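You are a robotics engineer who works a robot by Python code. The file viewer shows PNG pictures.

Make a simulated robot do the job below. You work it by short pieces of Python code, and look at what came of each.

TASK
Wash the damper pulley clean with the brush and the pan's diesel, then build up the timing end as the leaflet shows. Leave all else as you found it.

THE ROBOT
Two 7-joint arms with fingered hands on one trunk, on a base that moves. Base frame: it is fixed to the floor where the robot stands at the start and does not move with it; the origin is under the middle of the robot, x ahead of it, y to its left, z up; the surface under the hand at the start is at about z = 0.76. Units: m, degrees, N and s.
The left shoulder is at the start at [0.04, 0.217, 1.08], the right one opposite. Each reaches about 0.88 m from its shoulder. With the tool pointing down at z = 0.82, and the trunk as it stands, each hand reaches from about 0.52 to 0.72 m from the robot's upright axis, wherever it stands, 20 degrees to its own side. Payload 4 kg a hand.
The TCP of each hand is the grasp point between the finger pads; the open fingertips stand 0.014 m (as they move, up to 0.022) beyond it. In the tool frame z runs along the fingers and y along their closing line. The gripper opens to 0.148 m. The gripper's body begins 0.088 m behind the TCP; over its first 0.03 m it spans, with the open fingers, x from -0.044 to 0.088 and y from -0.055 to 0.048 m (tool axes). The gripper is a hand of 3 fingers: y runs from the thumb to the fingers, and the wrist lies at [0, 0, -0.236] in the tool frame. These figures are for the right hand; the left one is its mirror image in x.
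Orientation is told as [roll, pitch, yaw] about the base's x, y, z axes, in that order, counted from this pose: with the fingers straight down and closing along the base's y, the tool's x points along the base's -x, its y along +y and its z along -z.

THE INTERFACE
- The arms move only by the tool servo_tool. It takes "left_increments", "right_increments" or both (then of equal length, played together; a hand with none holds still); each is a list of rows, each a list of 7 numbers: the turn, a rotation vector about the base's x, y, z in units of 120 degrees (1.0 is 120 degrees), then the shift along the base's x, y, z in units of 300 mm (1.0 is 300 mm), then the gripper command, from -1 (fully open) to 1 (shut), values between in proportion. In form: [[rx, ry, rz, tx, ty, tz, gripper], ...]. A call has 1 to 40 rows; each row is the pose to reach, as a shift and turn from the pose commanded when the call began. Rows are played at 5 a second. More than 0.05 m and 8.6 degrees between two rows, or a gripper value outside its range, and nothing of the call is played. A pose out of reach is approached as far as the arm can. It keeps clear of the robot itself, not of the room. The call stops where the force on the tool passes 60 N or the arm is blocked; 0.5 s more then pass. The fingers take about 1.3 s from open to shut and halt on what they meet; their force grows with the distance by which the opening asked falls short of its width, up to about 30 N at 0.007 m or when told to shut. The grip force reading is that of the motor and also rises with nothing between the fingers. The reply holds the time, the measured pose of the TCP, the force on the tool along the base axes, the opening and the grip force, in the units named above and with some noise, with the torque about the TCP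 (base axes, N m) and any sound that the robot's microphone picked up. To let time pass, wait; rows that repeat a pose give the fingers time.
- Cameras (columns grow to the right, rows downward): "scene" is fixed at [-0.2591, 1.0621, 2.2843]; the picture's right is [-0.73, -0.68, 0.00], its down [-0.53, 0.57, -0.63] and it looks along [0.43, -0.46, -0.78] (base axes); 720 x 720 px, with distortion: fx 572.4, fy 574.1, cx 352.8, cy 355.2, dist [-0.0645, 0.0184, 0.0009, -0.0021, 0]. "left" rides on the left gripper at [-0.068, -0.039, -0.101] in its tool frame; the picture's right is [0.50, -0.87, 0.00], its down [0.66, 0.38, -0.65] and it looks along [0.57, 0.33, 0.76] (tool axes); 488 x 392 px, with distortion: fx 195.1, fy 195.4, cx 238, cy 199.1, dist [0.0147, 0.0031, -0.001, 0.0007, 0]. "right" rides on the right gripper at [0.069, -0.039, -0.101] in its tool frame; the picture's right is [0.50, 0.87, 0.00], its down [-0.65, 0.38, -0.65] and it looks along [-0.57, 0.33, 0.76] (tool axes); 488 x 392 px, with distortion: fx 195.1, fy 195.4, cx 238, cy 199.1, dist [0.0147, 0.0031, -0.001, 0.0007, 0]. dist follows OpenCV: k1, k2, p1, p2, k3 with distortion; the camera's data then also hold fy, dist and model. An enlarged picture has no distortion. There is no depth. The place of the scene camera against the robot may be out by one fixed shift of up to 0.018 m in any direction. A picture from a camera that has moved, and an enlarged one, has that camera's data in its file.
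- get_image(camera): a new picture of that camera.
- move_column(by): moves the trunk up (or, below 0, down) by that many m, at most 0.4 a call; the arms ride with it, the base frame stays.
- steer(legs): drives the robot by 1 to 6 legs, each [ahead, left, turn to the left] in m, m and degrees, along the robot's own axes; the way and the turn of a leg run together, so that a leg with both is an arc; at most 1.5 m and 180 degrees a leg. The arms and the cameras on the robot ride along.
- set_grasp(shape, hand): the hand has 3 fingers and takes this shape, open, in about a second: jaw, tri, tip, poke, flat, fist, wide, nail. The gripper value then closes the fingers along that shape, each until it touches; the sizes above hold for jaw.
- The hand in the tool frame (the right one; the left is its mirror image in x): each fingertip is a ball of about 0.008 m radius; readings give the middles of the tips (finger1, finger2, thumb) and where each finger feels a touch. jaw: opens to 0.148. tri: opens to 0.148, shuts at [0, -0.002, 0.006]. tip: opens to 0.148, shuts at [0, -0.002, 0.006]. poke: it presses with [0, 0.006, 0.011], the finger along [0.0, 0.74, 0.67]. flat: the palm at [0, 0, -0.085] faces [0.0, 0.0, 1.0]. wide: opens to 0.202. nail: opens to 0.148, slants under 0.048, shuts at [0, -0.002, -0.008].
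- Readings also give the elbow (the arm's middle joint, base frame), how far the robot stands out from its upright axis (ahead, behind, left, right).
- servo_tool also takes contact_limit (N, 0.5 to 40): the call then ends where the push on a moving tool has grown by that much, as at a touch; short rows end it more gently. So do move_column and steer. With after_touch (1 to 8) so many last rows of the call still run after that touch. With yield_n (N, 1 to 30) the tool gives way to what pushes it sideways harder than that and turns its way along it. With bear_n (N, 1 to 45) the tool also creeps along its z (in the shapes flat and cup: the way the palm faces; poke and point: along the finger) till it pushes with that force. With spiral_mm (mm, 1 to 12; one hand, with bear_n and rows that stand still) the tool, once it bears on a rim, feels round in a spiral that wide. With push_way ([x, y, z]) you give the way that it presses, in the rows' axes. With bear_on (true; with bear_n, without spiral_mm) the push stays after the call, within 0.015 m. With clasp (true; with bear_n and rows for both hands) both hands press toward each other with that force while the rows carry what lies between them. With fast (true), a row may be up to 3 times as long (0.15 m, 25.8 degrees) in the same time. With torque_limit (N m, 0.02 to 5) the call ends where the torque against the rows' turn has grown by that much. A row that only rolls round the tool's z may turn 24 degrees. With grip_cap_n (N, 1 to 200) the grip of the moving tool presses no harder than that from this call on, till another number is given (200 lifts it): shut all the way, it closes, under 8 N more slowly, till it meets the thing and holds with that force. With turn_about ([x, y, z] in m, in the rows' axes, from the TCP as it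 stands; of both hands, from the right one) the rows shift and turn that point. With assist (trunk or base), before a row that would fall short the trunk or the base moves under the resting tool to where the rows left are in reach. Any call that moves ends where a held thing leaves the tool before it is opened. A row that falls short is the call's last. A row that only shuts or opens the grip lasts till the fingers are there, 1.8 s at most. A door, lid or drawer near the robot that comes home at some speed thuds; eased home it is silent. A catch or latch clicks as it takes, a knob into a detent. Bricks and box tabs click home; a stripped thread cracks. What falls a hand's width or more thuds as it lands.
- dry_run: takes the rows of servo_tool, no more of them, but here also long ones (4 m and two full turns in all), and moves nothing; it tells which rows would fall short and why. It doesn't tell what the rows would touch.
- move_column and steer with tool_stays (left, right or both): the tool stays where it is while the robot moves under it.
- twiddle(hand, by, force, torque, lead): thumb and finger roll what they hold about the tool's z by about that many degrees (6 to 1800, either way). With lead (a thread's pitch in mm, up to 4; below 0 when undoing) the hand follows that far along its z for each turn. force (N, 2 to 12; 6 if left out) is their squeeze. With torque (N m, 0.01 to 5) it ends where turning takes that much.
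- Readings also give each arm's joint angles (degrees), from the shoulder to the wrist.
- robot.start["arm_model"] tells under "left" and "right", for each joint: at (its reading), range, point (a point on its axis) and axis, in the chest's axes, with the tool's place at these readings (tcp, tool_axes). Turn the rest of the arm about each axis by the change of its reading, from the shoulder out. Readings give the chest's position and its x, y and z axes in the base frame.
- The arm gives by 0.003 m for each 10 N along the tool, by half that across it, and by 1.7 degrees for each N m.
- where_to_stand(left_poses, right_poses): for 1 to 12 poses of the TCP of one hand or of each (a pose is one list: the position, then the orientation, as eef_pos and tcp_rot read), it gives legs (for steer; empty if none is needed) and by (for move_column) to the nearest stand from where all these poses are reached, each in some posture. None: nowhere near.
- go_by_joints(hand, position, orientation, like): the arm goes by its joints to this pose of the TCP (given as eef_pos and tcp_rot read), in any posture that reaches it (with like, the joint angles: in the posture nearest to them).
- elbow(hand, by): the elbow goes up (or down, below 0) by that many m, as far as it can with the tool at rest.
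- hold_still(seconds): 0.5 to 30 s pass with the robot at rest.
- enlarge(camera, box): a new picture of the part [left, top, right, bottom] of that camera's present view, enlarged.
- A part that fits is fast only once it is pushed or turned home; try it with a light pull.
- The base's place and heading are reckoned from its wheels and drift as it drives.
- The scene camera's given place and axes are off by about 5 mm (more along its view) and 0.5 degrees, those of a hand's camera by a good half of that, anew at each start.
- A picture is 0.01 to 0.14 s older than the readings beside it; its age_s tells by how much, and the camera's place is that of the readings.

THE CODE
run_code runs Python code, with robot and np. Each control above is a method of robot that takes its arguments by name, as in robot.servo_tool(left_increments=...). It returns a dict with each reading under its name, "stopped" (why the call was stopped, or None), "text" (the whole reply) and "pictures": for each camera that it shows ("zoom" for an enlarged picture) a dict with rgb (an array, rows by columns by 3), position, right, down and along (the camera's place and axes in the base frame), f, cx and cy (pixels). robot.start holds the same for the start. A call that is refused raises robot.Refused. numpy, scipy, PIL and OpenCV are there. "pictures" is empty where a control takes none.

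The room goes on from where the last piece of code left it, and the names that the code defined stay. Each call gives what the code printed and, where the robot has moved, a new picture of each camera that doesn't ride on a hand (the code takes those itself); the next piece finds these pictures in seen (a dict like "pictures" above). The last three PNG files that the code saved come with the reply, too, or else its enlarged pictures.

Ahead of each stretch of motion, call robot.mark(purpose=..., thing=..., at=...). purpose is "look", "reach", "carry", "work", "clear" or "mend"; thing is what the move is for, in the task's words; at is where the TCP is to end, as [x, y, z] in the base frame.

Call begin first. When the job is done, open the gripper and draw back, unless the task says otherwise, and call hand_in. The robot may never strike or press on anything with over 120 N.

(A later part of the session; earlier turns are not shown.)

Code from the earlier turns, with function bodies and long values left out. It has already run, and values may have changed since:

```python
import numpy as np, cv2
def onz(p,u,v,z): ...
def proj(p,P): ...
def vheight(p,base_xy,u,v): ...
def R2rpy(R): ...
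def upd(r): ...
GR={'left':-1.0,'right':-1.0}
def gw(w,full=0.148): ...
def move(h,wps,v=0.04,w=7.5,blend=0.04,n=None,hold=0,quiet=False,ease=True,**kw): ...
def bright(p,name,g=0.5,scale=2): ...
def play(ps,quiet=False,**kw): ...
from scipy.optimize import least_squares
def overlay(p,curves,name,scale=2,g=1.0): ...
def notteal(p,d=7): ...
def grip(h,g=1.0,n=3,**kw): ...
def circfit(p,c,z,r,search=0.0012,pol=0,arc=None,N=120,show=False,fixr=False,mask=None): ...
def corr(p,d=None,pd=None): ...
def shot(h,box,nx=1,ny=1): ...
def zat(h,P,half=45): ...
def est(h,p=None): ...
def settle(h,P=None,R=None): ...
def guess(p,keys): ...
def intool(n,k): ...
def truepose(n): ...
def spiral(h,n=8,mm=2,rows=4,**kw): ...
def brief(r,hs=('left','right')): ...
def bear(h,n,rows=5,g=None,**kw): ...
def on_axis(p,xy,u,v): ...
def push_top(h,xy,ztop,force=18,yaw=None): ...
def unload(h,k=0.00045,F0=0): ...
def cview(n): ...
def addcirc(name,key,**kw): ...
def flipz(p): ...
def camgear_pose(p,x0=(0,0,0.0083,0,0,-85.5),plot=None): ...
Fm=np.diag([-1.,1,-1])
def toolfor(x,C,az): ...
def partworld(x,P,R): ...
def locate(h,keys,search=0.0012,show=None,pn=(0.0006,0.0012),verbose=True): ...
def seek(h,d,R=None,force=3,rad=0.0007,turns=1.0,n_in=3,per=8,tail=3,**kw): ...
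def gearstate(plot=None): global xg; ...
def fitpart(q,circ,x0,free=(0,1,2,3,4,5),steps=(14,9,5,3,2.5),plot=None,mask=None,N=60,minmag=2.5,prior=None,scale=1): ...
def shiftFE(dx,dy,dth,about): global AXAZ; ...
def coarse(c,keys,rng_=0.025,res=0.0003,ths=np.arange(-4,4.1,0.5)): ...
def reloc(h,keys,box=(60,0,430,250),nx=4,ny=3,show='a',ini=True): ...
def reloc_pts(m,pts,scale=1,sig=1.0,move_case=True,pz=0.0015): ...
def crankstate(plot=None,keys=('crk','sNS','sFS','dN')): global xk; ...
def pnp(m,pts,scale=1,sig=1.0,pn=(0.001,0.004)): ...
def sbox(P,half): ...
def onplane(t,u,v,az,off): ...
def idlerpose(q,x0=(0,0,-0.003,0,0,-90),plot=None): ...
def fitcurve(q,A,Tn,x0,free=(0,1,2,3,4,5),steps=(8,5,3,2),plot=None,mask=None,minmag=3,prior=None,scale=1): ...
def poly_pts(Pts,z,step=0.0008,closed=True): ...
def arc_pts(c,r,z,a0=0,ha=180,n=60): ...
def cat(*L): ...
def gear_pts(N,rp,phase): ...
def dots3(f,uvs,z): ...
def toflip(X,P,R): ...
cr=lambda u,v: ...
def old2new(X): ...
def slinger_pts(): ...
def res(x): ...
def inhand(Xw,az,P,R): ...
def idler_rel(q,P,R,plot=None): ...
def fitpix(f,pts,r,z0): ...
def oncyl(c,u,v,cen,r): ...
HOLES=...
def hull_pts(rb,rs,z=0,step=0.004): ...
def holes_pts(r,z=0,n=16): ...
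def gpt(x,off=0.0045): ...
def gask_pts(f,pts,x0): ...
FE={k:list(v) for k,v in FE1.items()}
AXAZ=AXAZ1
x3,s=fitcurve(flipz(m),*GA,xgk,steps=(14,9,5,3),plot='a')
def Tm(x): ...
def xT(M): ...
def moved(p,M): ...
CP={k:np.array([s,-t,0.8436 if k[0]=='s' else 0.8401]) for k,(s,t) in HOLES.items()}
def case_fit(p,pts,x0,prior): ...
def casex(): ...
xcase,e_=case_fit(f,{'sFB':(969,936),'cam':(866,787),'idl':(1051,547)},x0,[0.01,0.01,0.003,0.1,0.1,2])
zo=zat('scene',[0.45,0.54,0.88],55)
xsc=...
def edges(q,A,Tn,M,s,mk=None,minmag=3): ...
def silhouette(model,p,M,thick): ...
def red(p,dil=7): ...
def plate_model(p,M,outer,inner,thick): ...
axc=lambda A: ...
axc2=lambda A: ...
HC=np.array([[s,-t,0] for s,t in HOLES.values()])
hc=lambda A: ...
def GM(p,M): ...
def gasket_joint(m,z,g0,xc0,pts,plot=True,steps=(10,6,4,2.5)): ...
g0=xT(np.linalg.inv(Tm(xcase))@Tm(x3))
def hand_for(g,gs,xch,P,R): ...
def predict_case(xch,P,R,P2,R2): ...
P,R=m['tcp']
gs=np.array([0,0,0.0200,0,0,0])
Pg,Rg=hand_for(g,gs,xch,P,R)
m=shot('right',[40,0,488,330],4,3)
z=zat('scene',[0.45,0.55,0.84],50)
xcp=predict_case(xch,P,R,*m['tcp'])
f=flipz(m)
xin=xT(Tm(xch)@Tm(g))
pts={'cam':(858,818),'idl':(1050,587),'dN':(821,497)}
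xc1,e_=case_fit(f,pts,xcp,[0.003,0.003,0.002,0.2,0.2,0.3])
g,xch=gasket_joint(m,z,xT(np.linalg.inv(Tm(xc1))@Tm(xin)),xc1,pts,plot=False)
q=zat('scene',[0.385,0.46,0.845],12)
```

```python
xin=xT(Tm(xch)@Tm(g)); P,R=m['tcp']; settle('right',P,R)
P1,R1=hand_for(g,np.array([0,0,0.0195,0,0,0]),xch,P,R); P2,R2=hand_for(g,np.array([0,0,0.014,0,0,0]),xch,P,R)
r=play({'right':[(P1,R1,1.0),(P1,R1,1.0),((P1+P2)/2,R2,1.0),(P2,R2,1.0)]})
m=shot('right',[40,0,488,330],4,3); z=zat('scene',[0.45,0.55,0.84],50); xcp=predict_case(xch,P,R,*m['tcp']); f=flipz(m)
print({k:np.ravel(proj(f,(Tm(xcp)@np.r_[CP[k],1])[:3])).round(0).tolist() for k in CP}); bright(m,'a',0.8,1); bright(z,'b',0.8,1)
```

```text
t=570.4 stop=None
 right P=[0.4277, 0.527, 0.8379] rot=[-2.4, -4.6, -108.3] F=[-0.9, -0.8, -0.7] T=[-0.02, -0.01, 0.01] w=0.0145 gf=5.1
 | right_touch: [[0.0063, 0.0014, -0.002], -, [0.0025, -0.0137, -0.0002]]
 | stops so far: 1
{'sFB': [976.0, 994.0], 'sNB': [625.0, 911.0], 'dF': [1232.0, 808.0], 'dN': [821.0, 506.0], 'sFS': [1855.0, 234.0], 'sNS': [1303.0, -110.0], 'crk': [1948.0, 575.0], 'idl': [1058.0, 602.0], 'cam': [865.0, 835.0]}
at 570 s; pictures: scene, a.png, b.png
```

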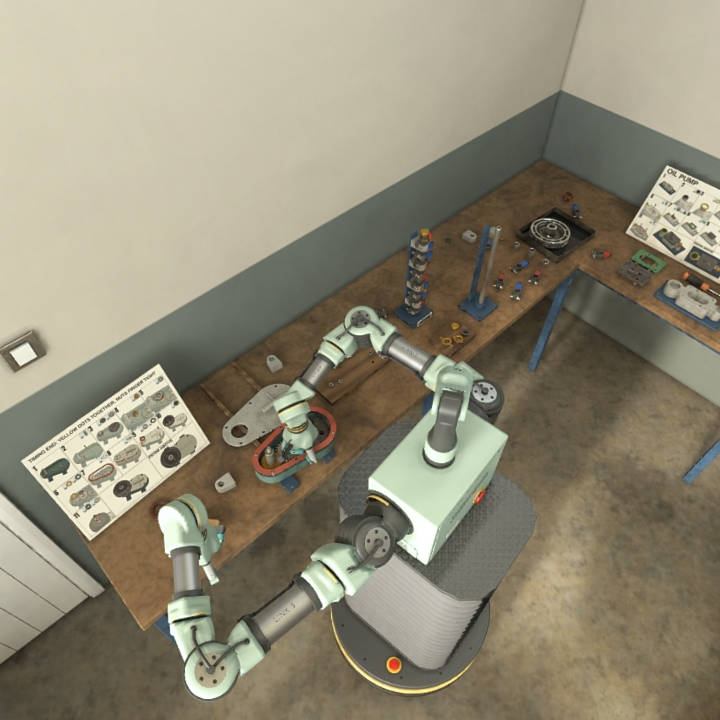

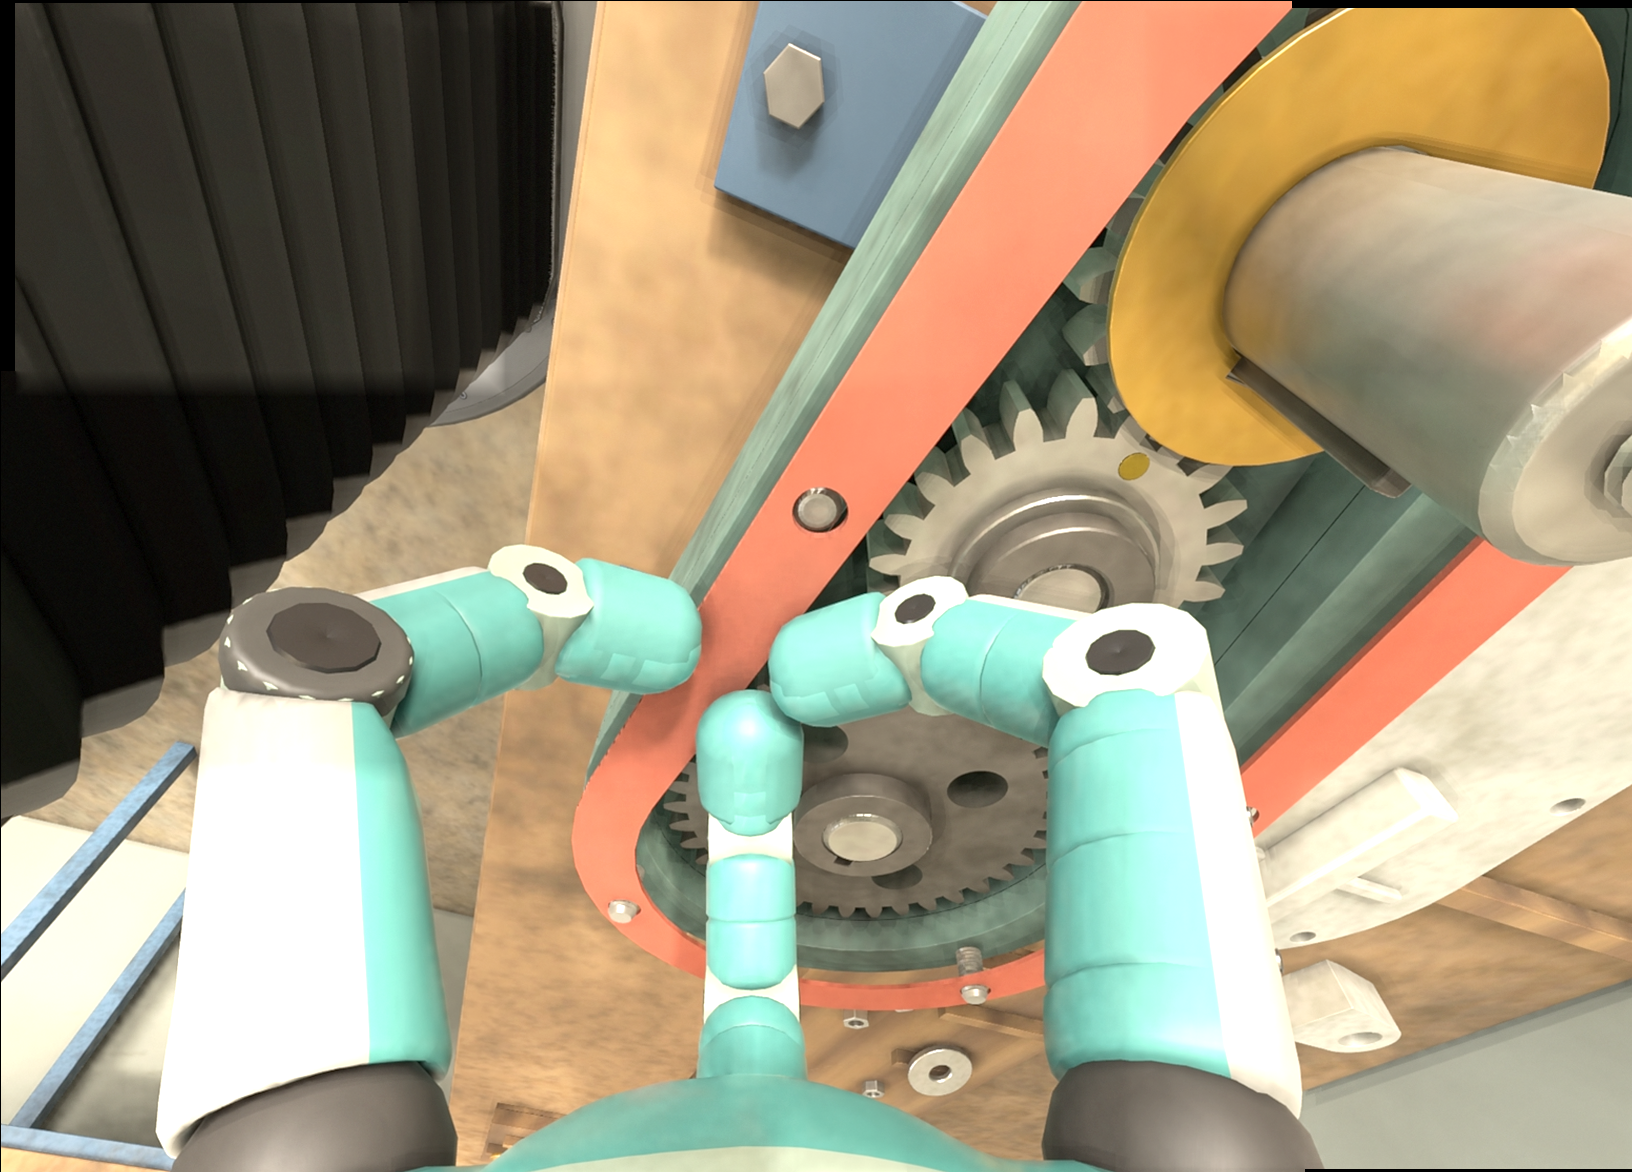

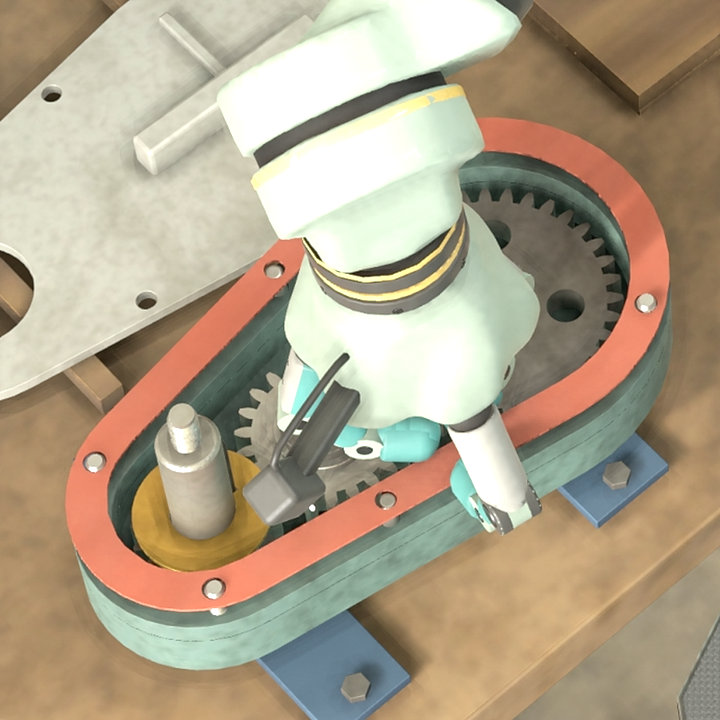

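```python
P,R=m['tcp']; settle('right',P,R)
r=play({'right':[(P+[0,0,-0.0125*k/5],R,1.0) for k in range(1,6)]},contact_limit=2.5)
z=zat('scene',[0.45,0.55,0.84],50); bright(z,'a',0.8,1)
```

```text
t=571.7 stop=stopped in row 4 (right hand): the force on the tool changed by as much as was asked; the commanded pose now lies on the row's line, as far along as the tool got
 right P=[0.429, 0.527, 0.8321] rot=[-2.4, -4.6, -108.3] F=[-1.0, -0.7, -0.7] T=[-0.01, -0.03, -0.01] w=0.0150 gf=5.0
 | right_touch: [[0.0046, 0.0016, -0.0033], -, [0.0023, -0.0155, -0.0006]]
 | stops so far: 1
at 572 s; pictures: scene, a.png
```

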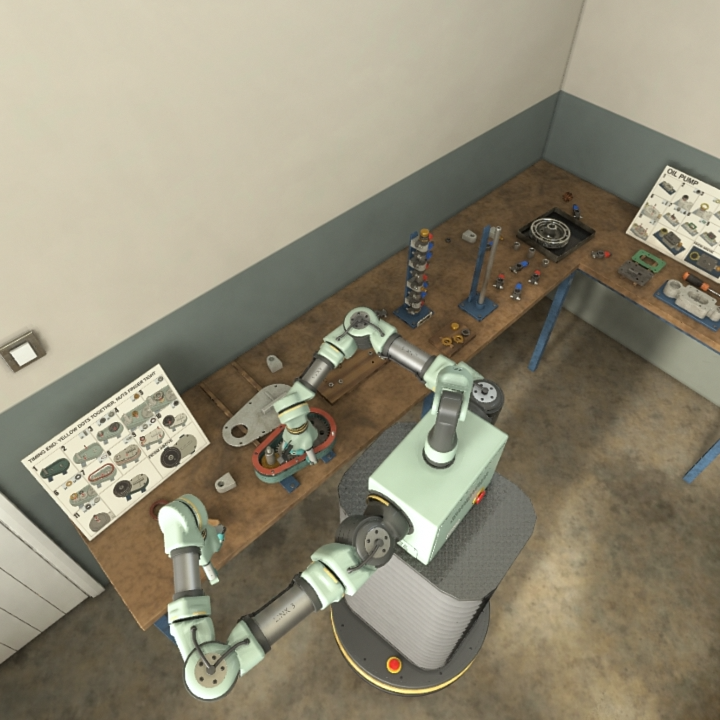

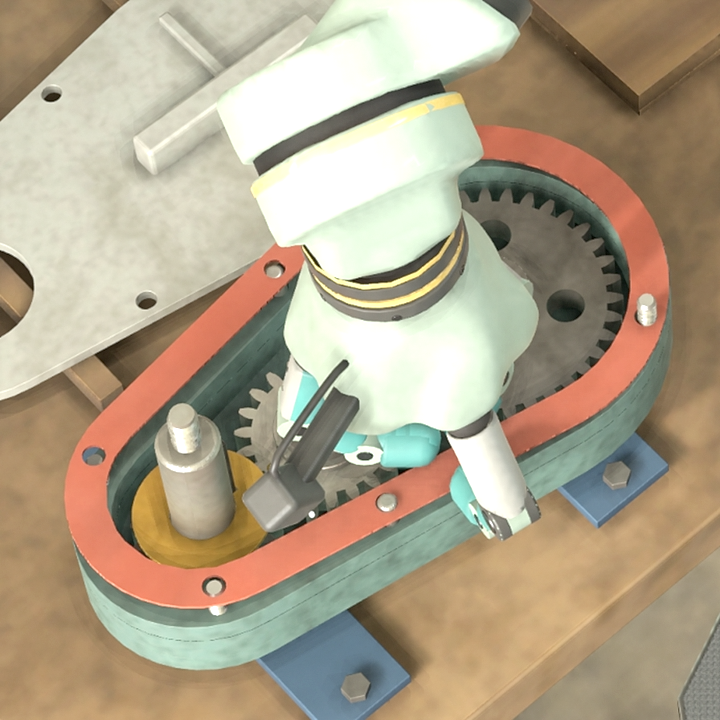

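```python
P0_,R0_=m['tcp']; m=shot('right',[40,0,488,330],4,3); xcp=predict_case(xcp,P0_,R0_,*m['tcp']); f=flipz(m)
print({k:np.ravel(proj(f,(Tm(xcp)@np.r_[CP[k],1])[:3])).round(0).tolist() for k in CP}); bright(m,'a',0.8,1)
q=zat('right',[*FE['dN'][:2],0.84],22); bright(q,'b',0.8,1.5)
q=zat('scene',[0.445,0.62,0.845],22); bright(q,'c',0.8,1)
```

```text
{'sFB': [973.0, 1011.0], 'sNB': [617.0, 929.0], 'dF': [1233.0, 829.0], 'dN': [811.0, 527.0], 'sFS': [1881.0, 254.0], 'sNS': [1308.0, -103.0], 'crk': [2004.0, 637.0], 'idl': [1055.0, 622.0], 'cam': [860.0, 852.0]}
at 572 s; pictures: a.png, b.png, c.png
```

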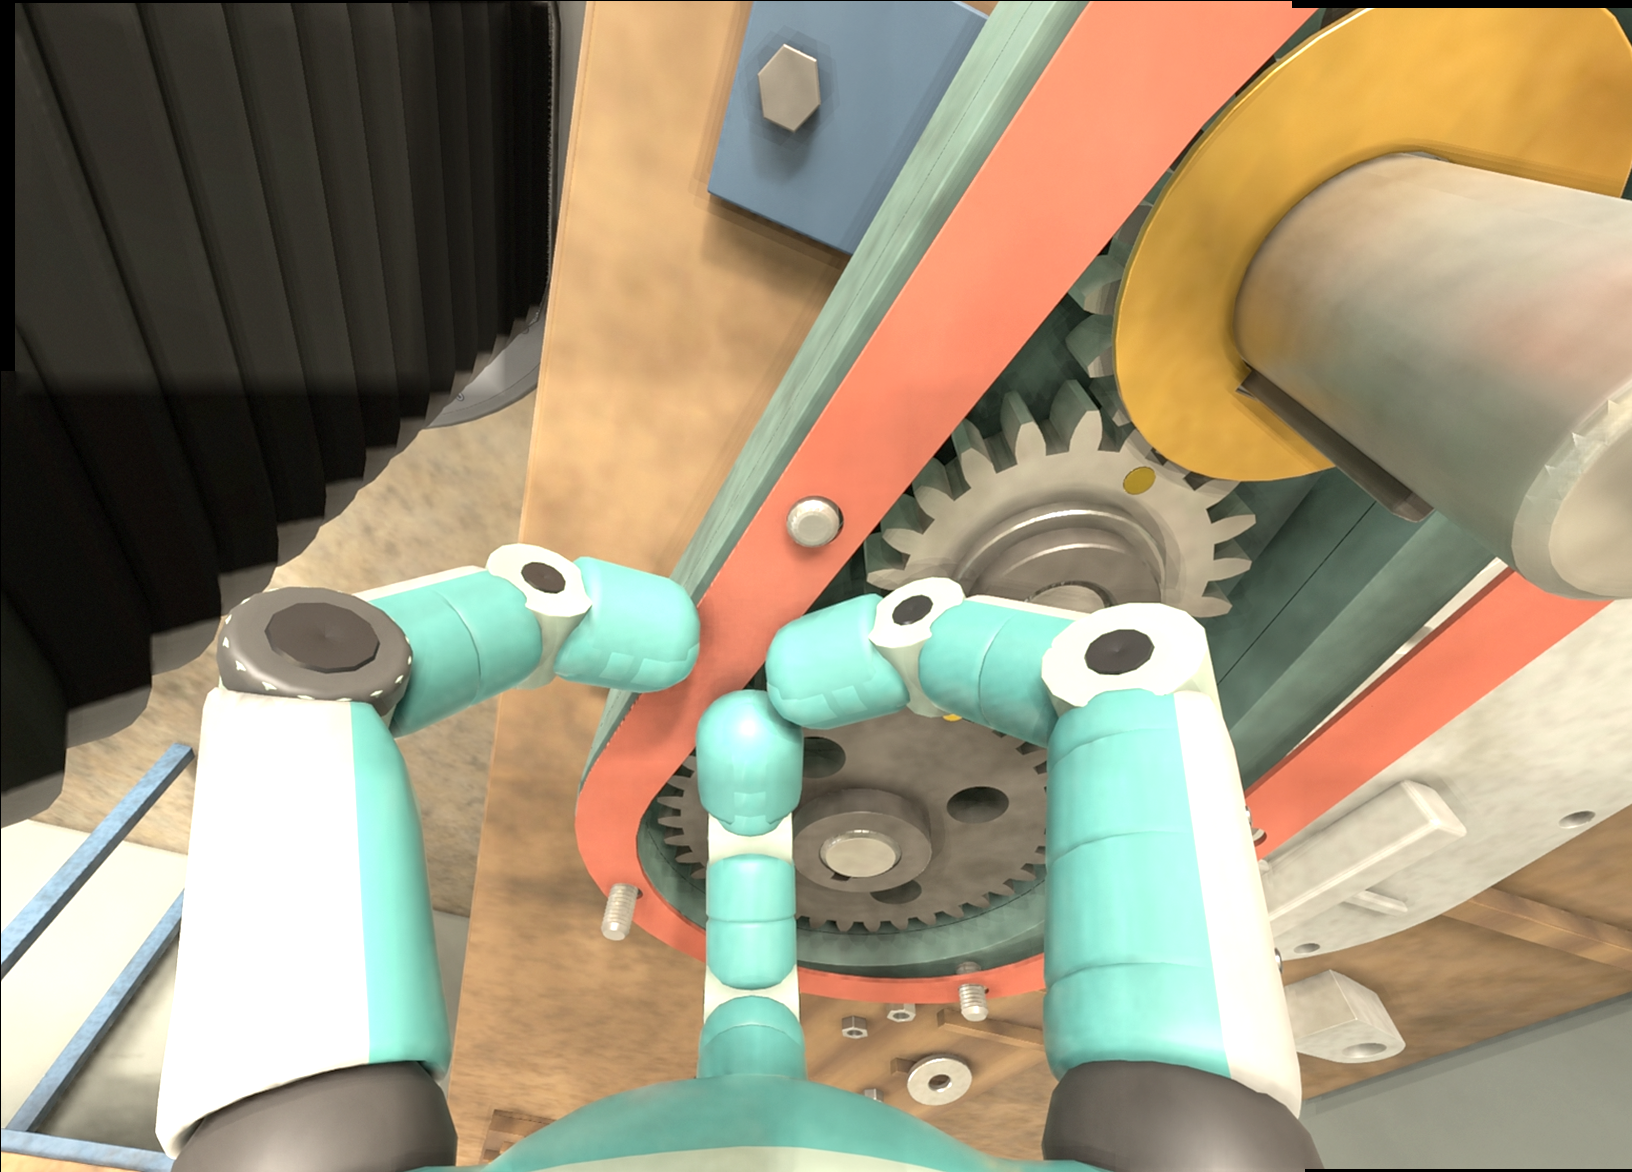

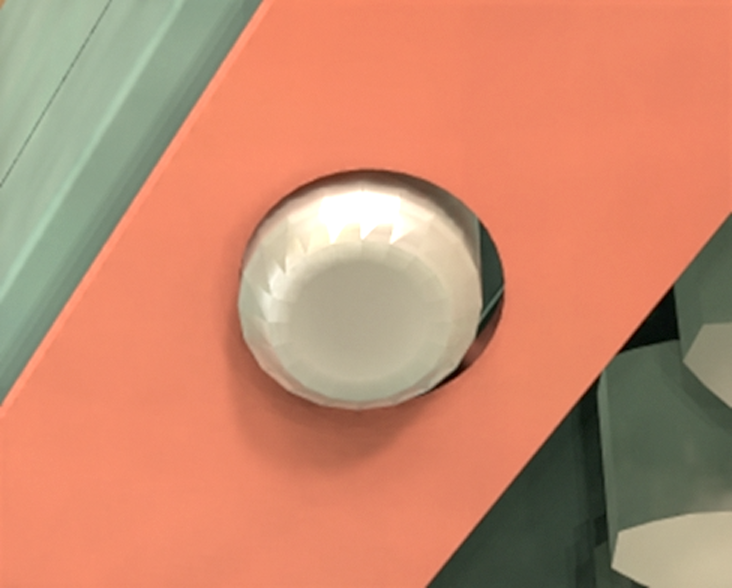

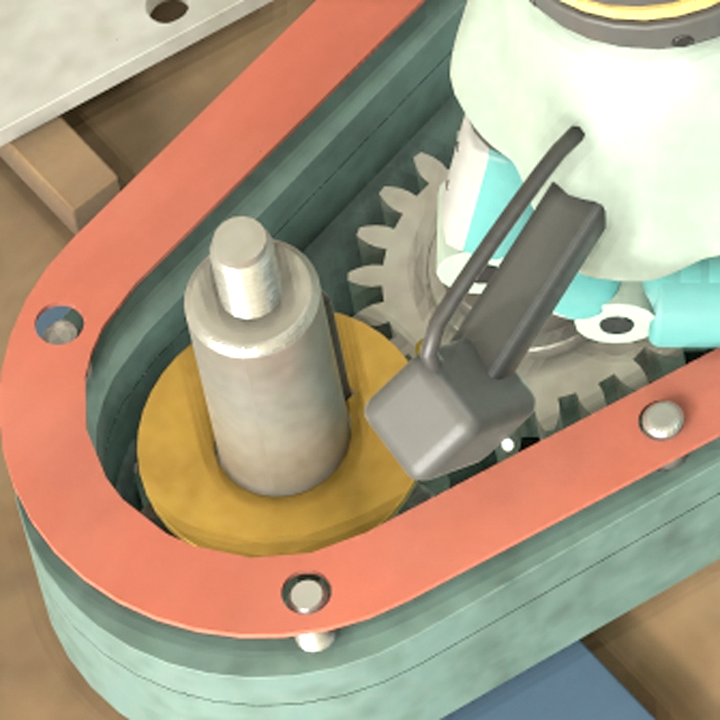

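```python
r=grip('right',gw(0.034),3)
z=zat('scene',[0.45,0.55,0.84],50); bright(z,'b',0.8,1)
m=shot('right',[40,0,488,330],4,3); bright(m,'a',0.8,1)
```

```text
t=573.3 stop=None
 right P=[0.4295, 0.5271, 0.8324] rot=[-2.4, -4.5, -108.3] F=[-0.1, -0.1, 0.6] T=[0.01, 0.0, -0.01] w=0.0340 gf=0.0
 | right_mean force: [-0.4, -0.04, -0.17]
 | stops so far: 1
 tips [[0.0219, 0.0129, -0.0088], [-0.0203, 0.0131, -0.0084], [-0.0002, -0.025, -0.0076]]
at 573 s; pictures: scene, b.png, a.png
```

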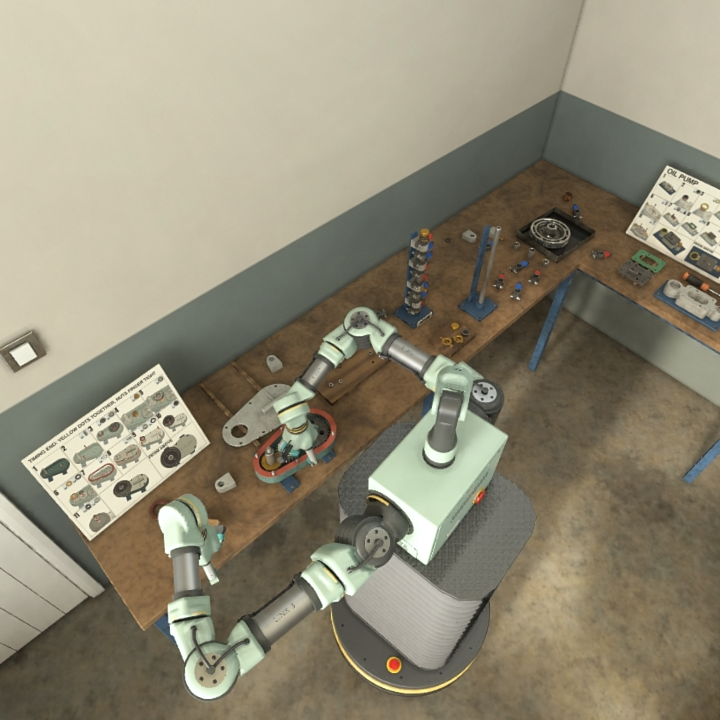

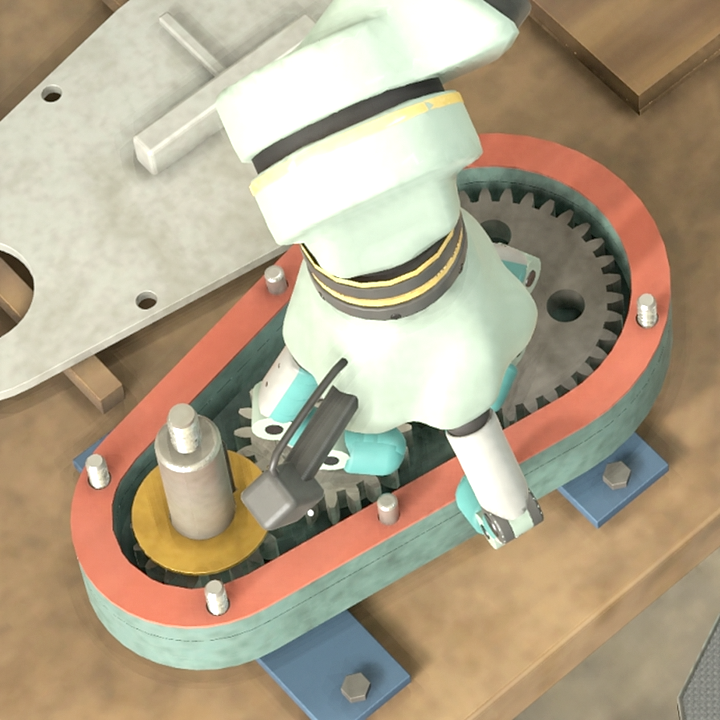

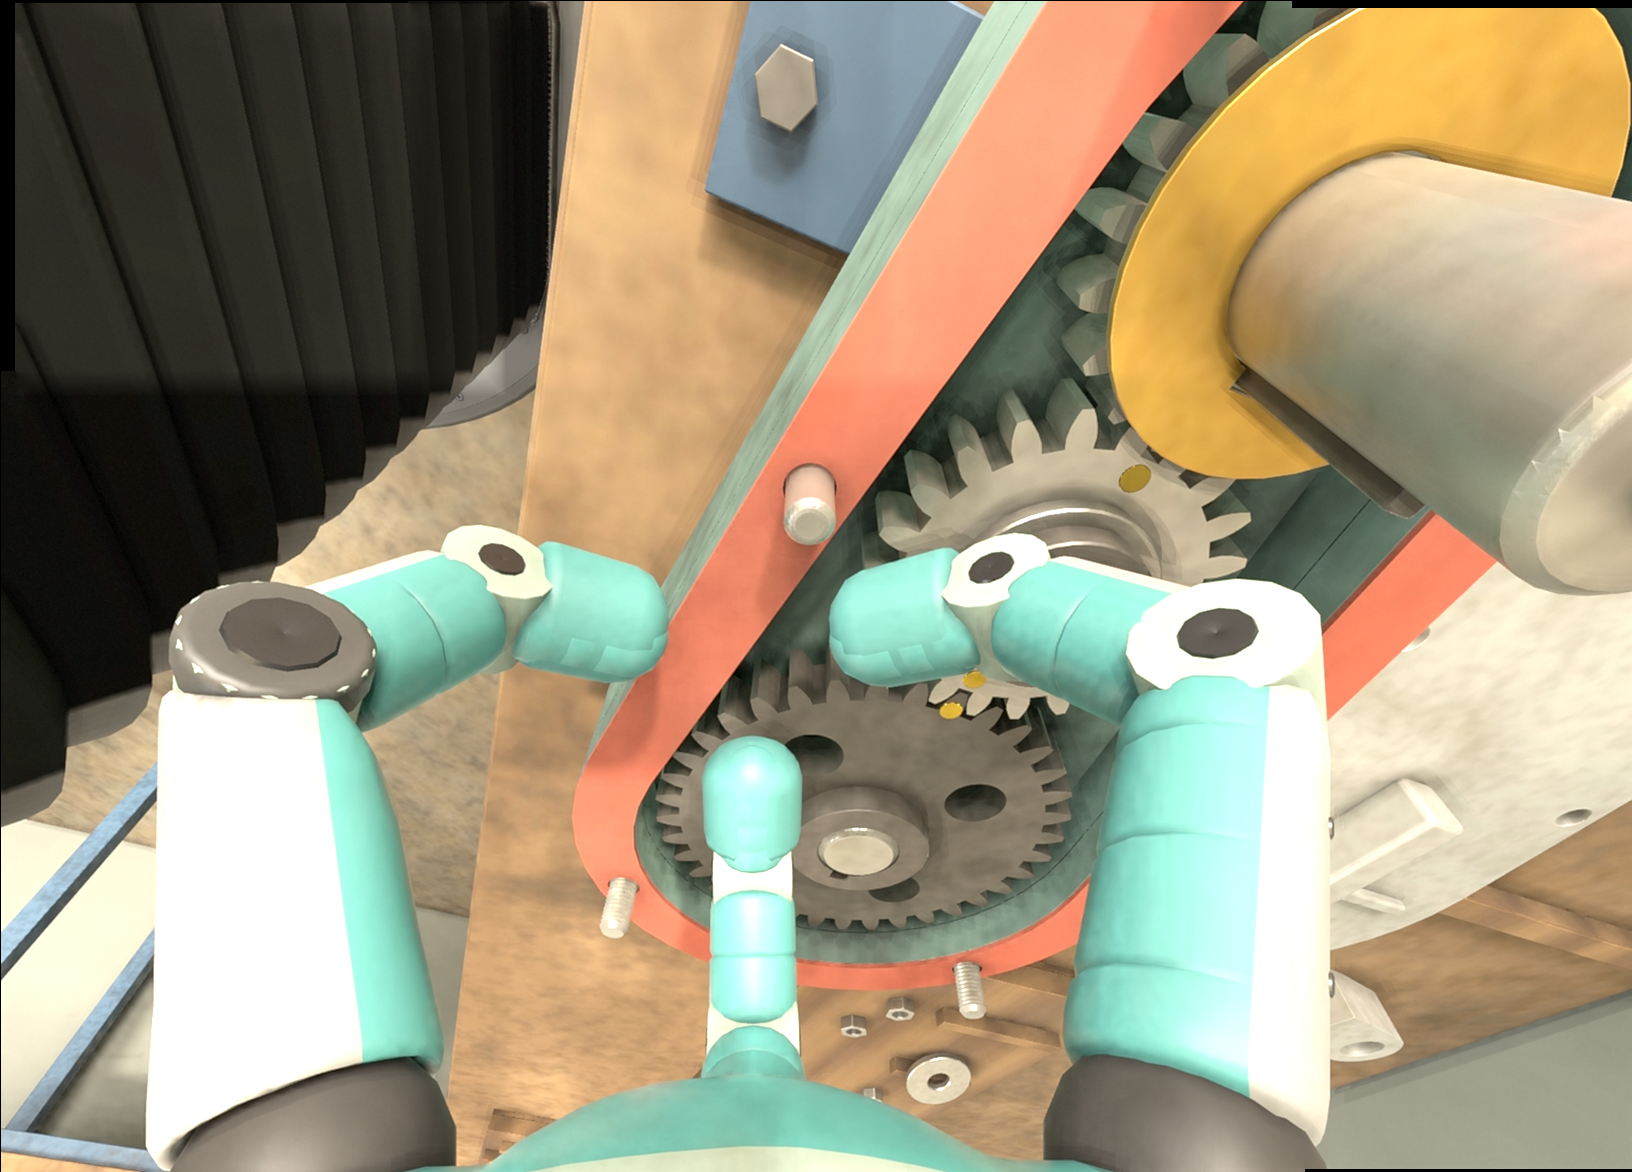

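```python
c=reloc_pts(m,{'sNB':(614,929),'sFB':(973,1010),'dN':(811,523),'cam':(857,851)}); print(AXAZ,FE['crk'])
zc=zat('scene',[0.62,0.54,0.79],52); bright(zc,'a',0.8,1)
q=zat('scene',[0.62,0.49,0.79],20); bright(q,'b',0.8,1)
```

```text
shift mm [ 0.22 -0.94  3.27] deg [-0.71 -0.12 -0.3 ] res px {'sNB': [0.4, -0.7], 'sFB': [-0.7, 1.5], 'dN': [-0.4, -0.2], 'cam': [0.9, 0.1]}
81.7784120131673 [np.float64(0.49261944373012545), np.float64(0.6051429056580105), np.float64(0.9010316912054875), 0.005]
at 573 s; pictures: a.png, b.png
```

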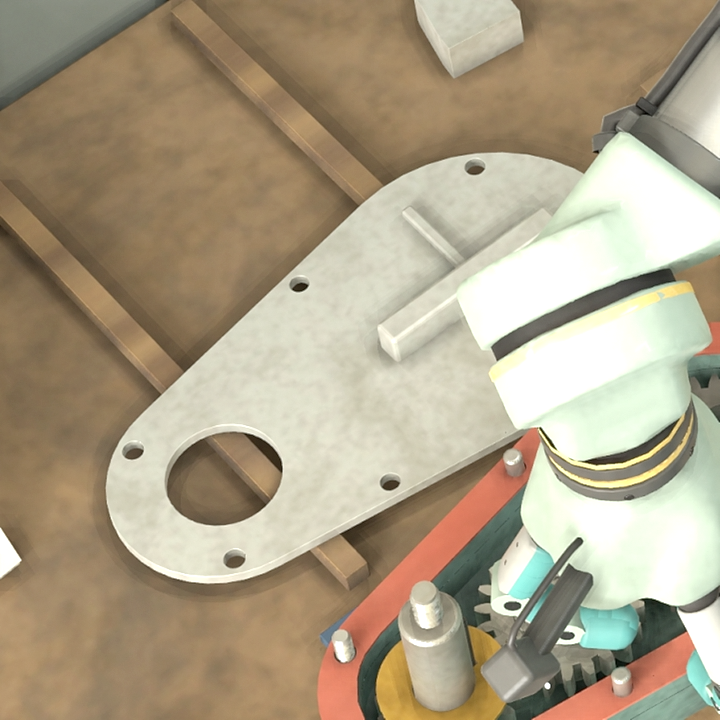

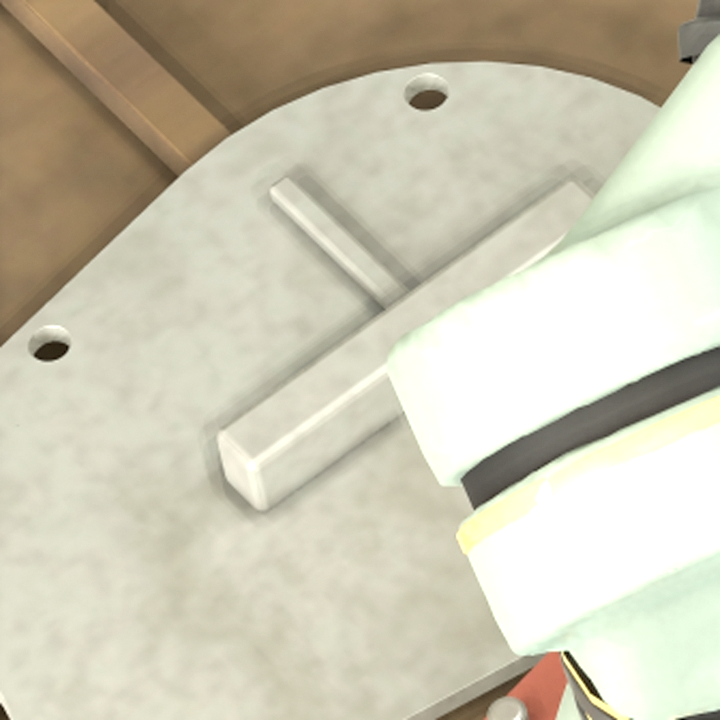

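```python
cp={'sFS':(133,450),'sNS':(234,558),'dF':(299,284),'dN':(390,482),'sFB':(475,167)}
def res(x): return np.ravel([np.ravel(proj(zc,(Tm(np.r_[x[:3],0,0,x[3]])@[HOLES[k][0],-HOLES[k][1],0,1])[:3]))-u for k,u in cp.items()])
s_=least_squares(res,[0.61,0.64,0.778,95],x_scale=[1e-3]*3+[1]); print(s_.x,np.abs(s_.fun).max())
for zt in(0.775,0.778):
    s_=least_squares(lambda y:res([y[0],y[1],zt,y[2]]),[0.61,0.64,95],x_scale=[1e-3]*2+[1]); print(zt,s_.x,np.abs(s_.fun).max())
b1=onz(zc,349,590,0.7624); print('stick',vheight(zc,b1[:2],347,576))
xcv=np.array([s_.x[0],s_.x[1],0.778,0,0,s_.x[2]]); qq=moved(q,Tm(xcv)); zz=moved(zc,Tm(xcv))
f1=onz(qq,262,511,0); t1=vheight(qq,f1[:2],254,461); print(f1,t1,onz(qq,219,432,t1[2]),onz(qq,575,181,t1[2]))
print(onz(qq,272,190,0.003),onz(qq,288,177,0.003),circfit(zz,[0,0],0,0.024,0.003))
f2=onz(zz,225,582,-0.0); print(f2,onz(zz,225,577,0))
```

```text
[ 0.62544001  0.61836893  0.77899914 85.88071299] 0.3678187155095429
0.775 [ 0.62781421  0.61706423 85.86167158] 0.6222265413558716
0.778 [ 0.62603318  0.61804298 85.87594672] 0.3548023498316297
stick [0.54857956 0.61391701 0.77417593]
[-0.09323793  0.00592757  0.        ] [-0.09375428  0.0061964   0.01886751] [-0.09283753 -0.00466702  0.01886751] [-0.18844153 -0.00393353  0.01886751]
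[-0.14480866 -0.05697217  0.003     ] [-0.14948261 -0.0573478   0.003     ] (array([0.0008294 , 0.00170845, 0.        ]), np.float64(0.024522243750866566), 0.32)
[0.03197931 0.04507295 0.        ] [0.03050301 0.04304073 0.        ]
at 573 s; pictures: none, as the robot has not moved
```

```python
xcv=np.array([0.62544,0.61837,0.779,0,0,85.88]); xs0=xsc.copy(); xs0[3:5]=0
xco=xT(Tm(casex())@np.linalg.inv(Tm(xs0))@Tm(xcv)); print(xco)
def rib(x): return (Tm(x)@[-0.113,-0.0045,0.018,1])[:3]
Gp=rib(xco); yaw=xco[5]+180; print(Gp,yaw)
P,R=m['tcp']; settle('right',P,R)
robot.mark(purpose='clear',thing='red gasket',at=[P[0]+0.02,P[1],0.89])
r=move('right',[(P+[0,0,0.03],None,None),(P+[0.02,-0.01,0.06],[0,0,-104],None)],v=0.02,quiet=True)
robot.mark(purpose='reach',thing='timing cover',at=Gp.round(3).tolist())
r=upd(robot.set_grasp(shape='jaw',hand='right')); GR['right']=-1.0
r=move('right',[([Gp[0]-0.05,Gp[1],0.88],[0,0,yaw],gw(0.05)),([Gp[0],Gp[1],0.835],[0,0,yaw],gw(0.036))],v=0.03,blend=0.04,hold=1)
m=shot('right',[40,0,488,330],4,3); c=corr(m)
def CVM(p,M): return plate_model(p,M,[(hull_pts(0.077,0.052,step=0.003),axc)],[(holes_pts(0.0044,n=24),hc),(arc_pts([0,0],0.024,0,n=60),lambda A:A*[0,0,1])],0.005)
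x,s=fitcurve(c,*CVM(c,Tm(xco)),xco,free=(0,1,2,5),steps=(24,14,9,5,3),plot='a'); print(x,s)
```

```text
[ 0.664843    0.57418083  0.77697191  0.          0.         81.54047118]
[0.65267052 0.46174827 0.79497191] 261.5404711775297
t=579.2 stop=None
 right P=[0.6532, 0.4585, 0.833] rot=[0.0, 0.4, -98.4] F=[-0.1, -0.5, 0.2] T=[-0.02, -0.01, 0.03] w=0.0344 gf=0.2
 | stops so far: 1
[ 0.66279649  0.57434072  0.77778454  0.          0.         82.02554069] n 195 med 0.44 px, good 0.77
at 579 s; pictures: scene, a.png
```

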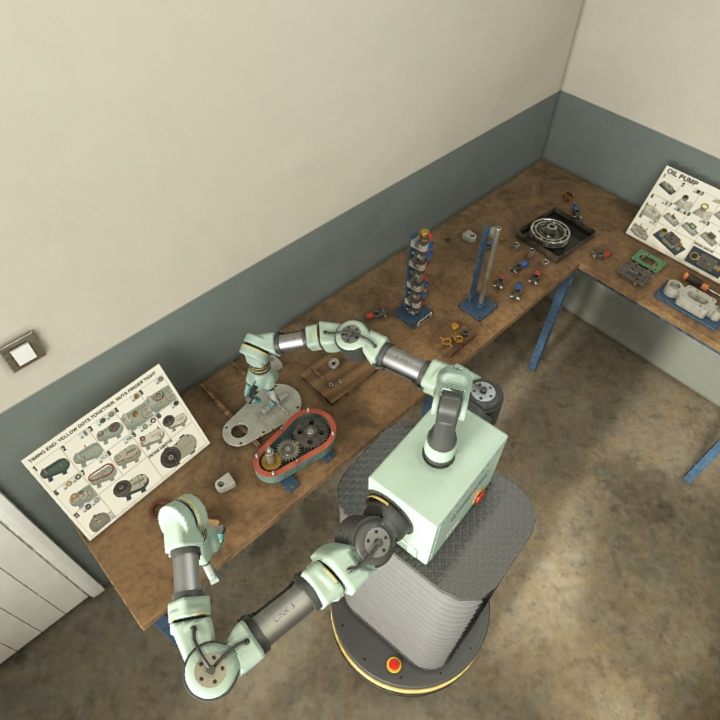

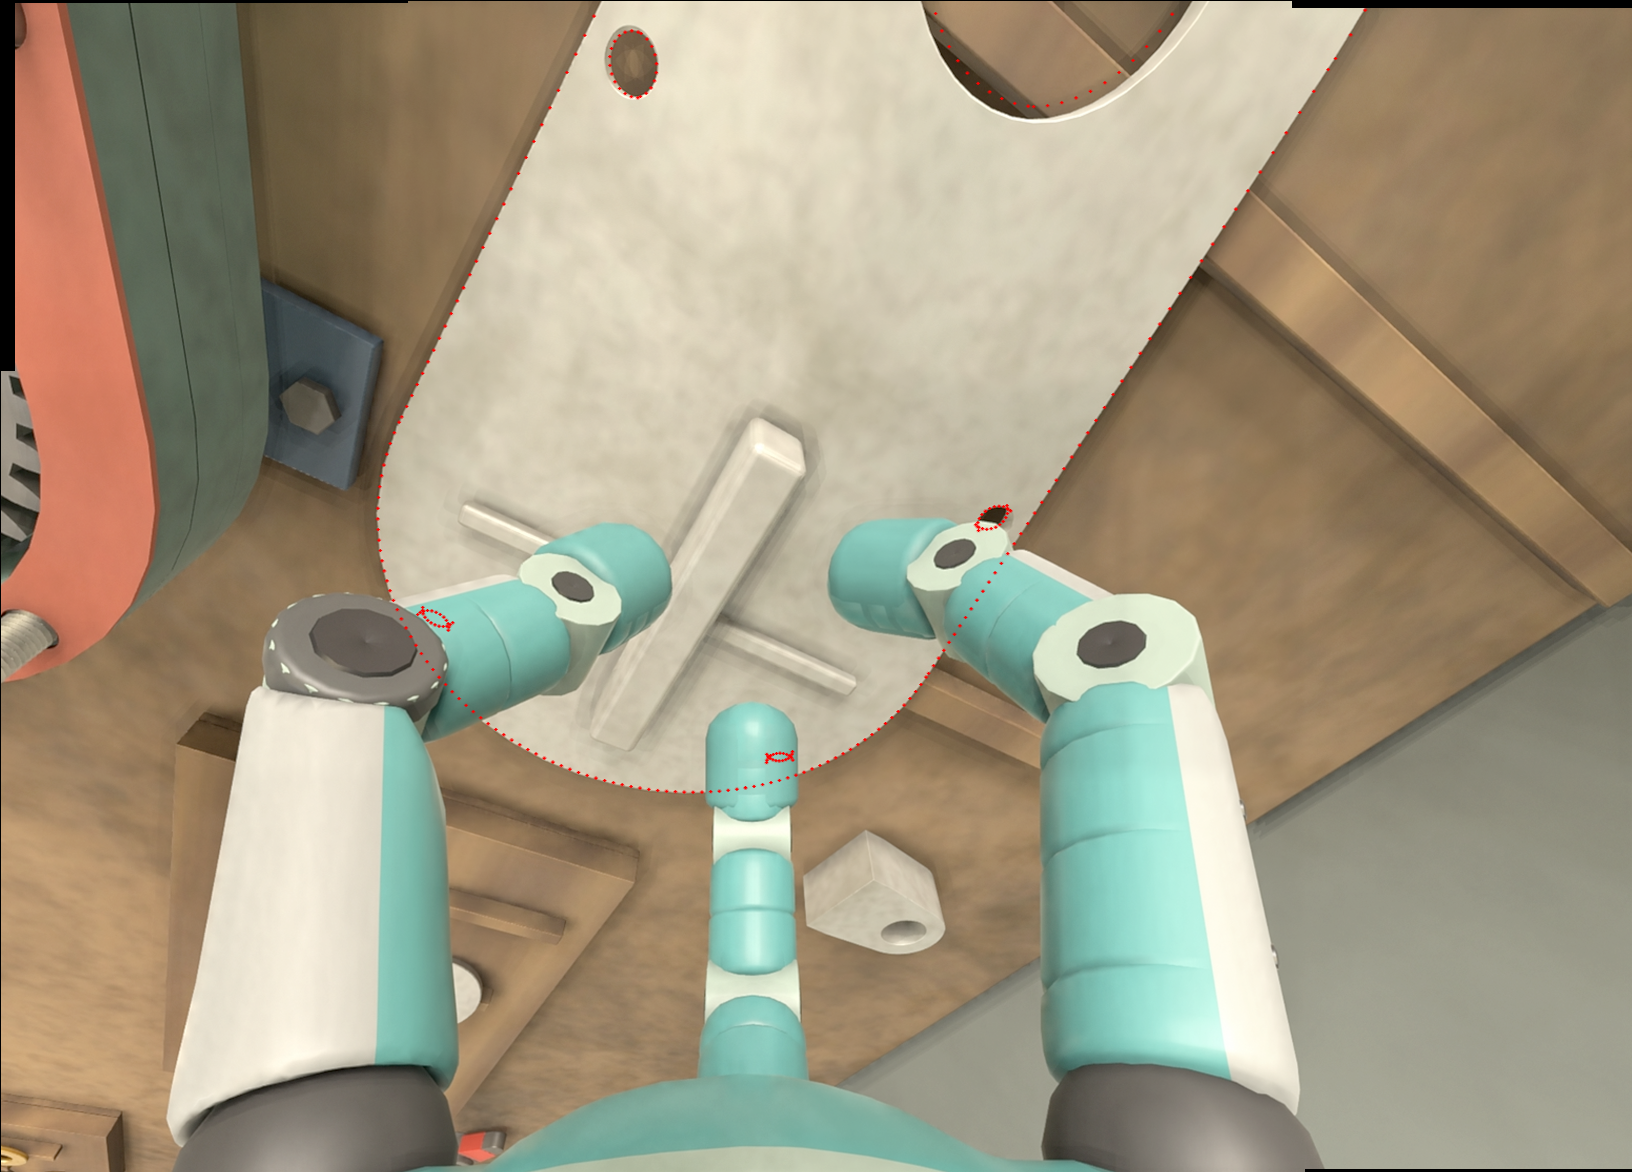

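```python
xco=x; cc=moved(c,Tm(xco))
for b_,t_ in[((753,417),(750,441)),((801,436),(804,468))]:
    f1=onz(cc,*b_,0); print(f1.round(4),vheight(cc,f1[:2],*t_).round(4))
print([onz(cc,u,v,0.017).round(4) for u,v in[(590,735),(631,751)]])
print(circfit(cc,[0,0],0,0.0255,0.001,arc=(160,50),fixr=False),circfit(cc,[-0.0516,0.0536],0,0.0046,0.0007))
print([np.linalg.norm(onz(cc,u,v,0)[:2]).round(4) for u,v in[(921,5),(945,70),(1030,122),(1130,85)]])
q=zat('right',(Tm(xco)@[-0.0516,0.0536,0,1])[:3],18); bright(q,'a',0.8,1.5)
```

```text
[-0.0931  0.0061  0.    ] [-0.0934  0.0066  0.0147]
[-0.0914 -0.0057  0.    ] [-0.0916 -0.0055  0.0183]
[array([-0.189 ,  0.0058,  0.017 ]), array([-0.1892, -0.007 ,  0.017 ])]
(array([-9.17186573e-05, -1.16430701e-04,  0.00000000e+00]), np.float64(0.025585901478334002), 0.65) (array([-0.05141393,  0.05363062,  0.        ]), np.float64(0.0045050178118214955), 0.86)
[np.float64(0.0258), np.float64(0.0262), np.float64(0.0262), np.float64(0.0259)]
at 579 s; pictures: a.png
```

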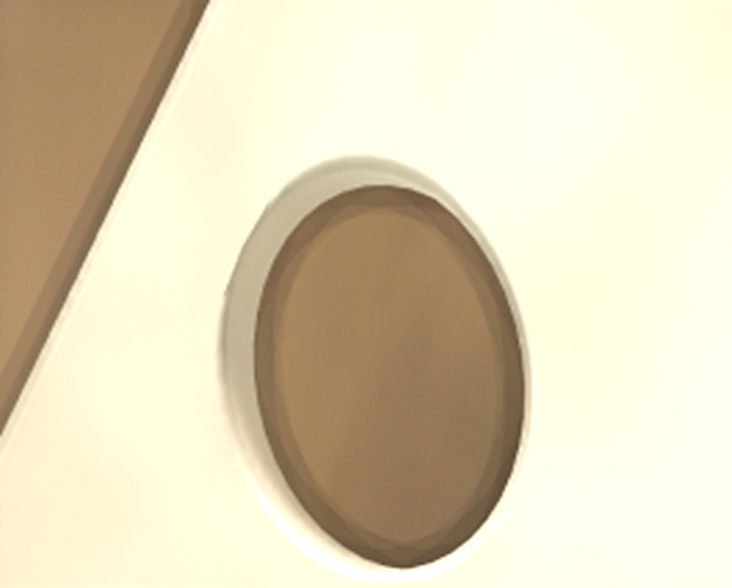

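```python
Gp=(Tm(xco)@[-0.112,-0.0055,0.0172,1])[:3]; yaw=xco[5]+180; settle('right',*m['tcp'])
r=move('right',[(Gp+[0,0,0.02],[0,0,yaw],gw(0.038)),(Gp,[0,0,yaw],None)],v=0.014,blend=0.006)
r=grip('right',1.0,2,grip_cap_n=28)
P,R=est('right'); settle('right',P,R)
robot.mark(purpose='carry',thing='timing cover',at=[0.48,0.49,0.852])
r=move('right',[(P+[0,0,0.025],None,None)],v=0.010); print(r['right_fingertips'])
def CVM(p,M): return plate_model(p,M,[(hull_pts(0.077,0.052,step=0.003),axc)],[(holes_pts(0.0045,n=24),hc),(arc_pts([0,0],0.0256,0,n=60),lambda A:A*[0,0,1])],0.005)
m=shot('right',[40,0,488,330],4,3); f=flipz(m); x0=inhand(xco[:3],xco[5],P,R); xin,s=fitcurve(f,*CVM(f,Tm(x0)),x0,steps=(24,14,9,5,3),plot='a'); print(x0,xin,s,sep='\n')
```

```text
t=580.6 stop=None
 right P=[0.6511, 0.4647, 0.7971] rot=[0.1, -0.1, -98.0] F=[0.1, 0.4, 0.3] T=[-0.01, 0.01, -0.02] w=0.0361 gf=0.0
 | stops so far: 1
t=582.3 stop=None
 right P=[0.6512, 0.4647, 0.7967] rot=[0.1, -0.1, -98.0] F=[1.2, -0.2, -0.7] T=[0.0, 0.02, 0.0] w=0.0147 gf=27.5
 | right_mean force: [0.54, -0.53, 0.22]
 | right_touch: [[0.0111, 0.0016, 0.0037], [-0.0061, 0.0018, 0.0059], [0.0002, -0.0123, 0.0068]]
 | stops so far: 1
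 tips [[0.0108, 0.007, 0.0039], [-0.0062, 0.0078, 0.0063], [0.0, -0.0168, 0.0056]]
t=583.9 stop=None
 right P=[0.6517, 0.4651, 0.8208] rot=[0.1, -0.2, -98.0] F=[-0.7, -0.4, -6.2] T=[-0.05, -0.02, 0.06] w=0.0141 gf=28.0
 | right_touch: [-, [-0.002, 0.0042, 0.0048], [-0.0003, -0.012, 0.0062]]
 | stops so far: 1
[[0.0059, 0.0067, 0.0016], [-0.0046, 0.0069, 0.0044], [0.0, -0.0168, 0.0056]]
[-1.10674370e-01 -4.43149812e-03 -1.79842905e-02  7.01086795e-02
 -5.58445917e-02 -1.79972649e+02]
[-1.12188468e-01 -3.63946836e-03 -2.18031863e-02 -7.50733520e-01
  1.91286004e+00 -1.81168842e+02]
n 207 med 0.46 px, good 0.83
at 584 s; pictures: scene, a.png
```

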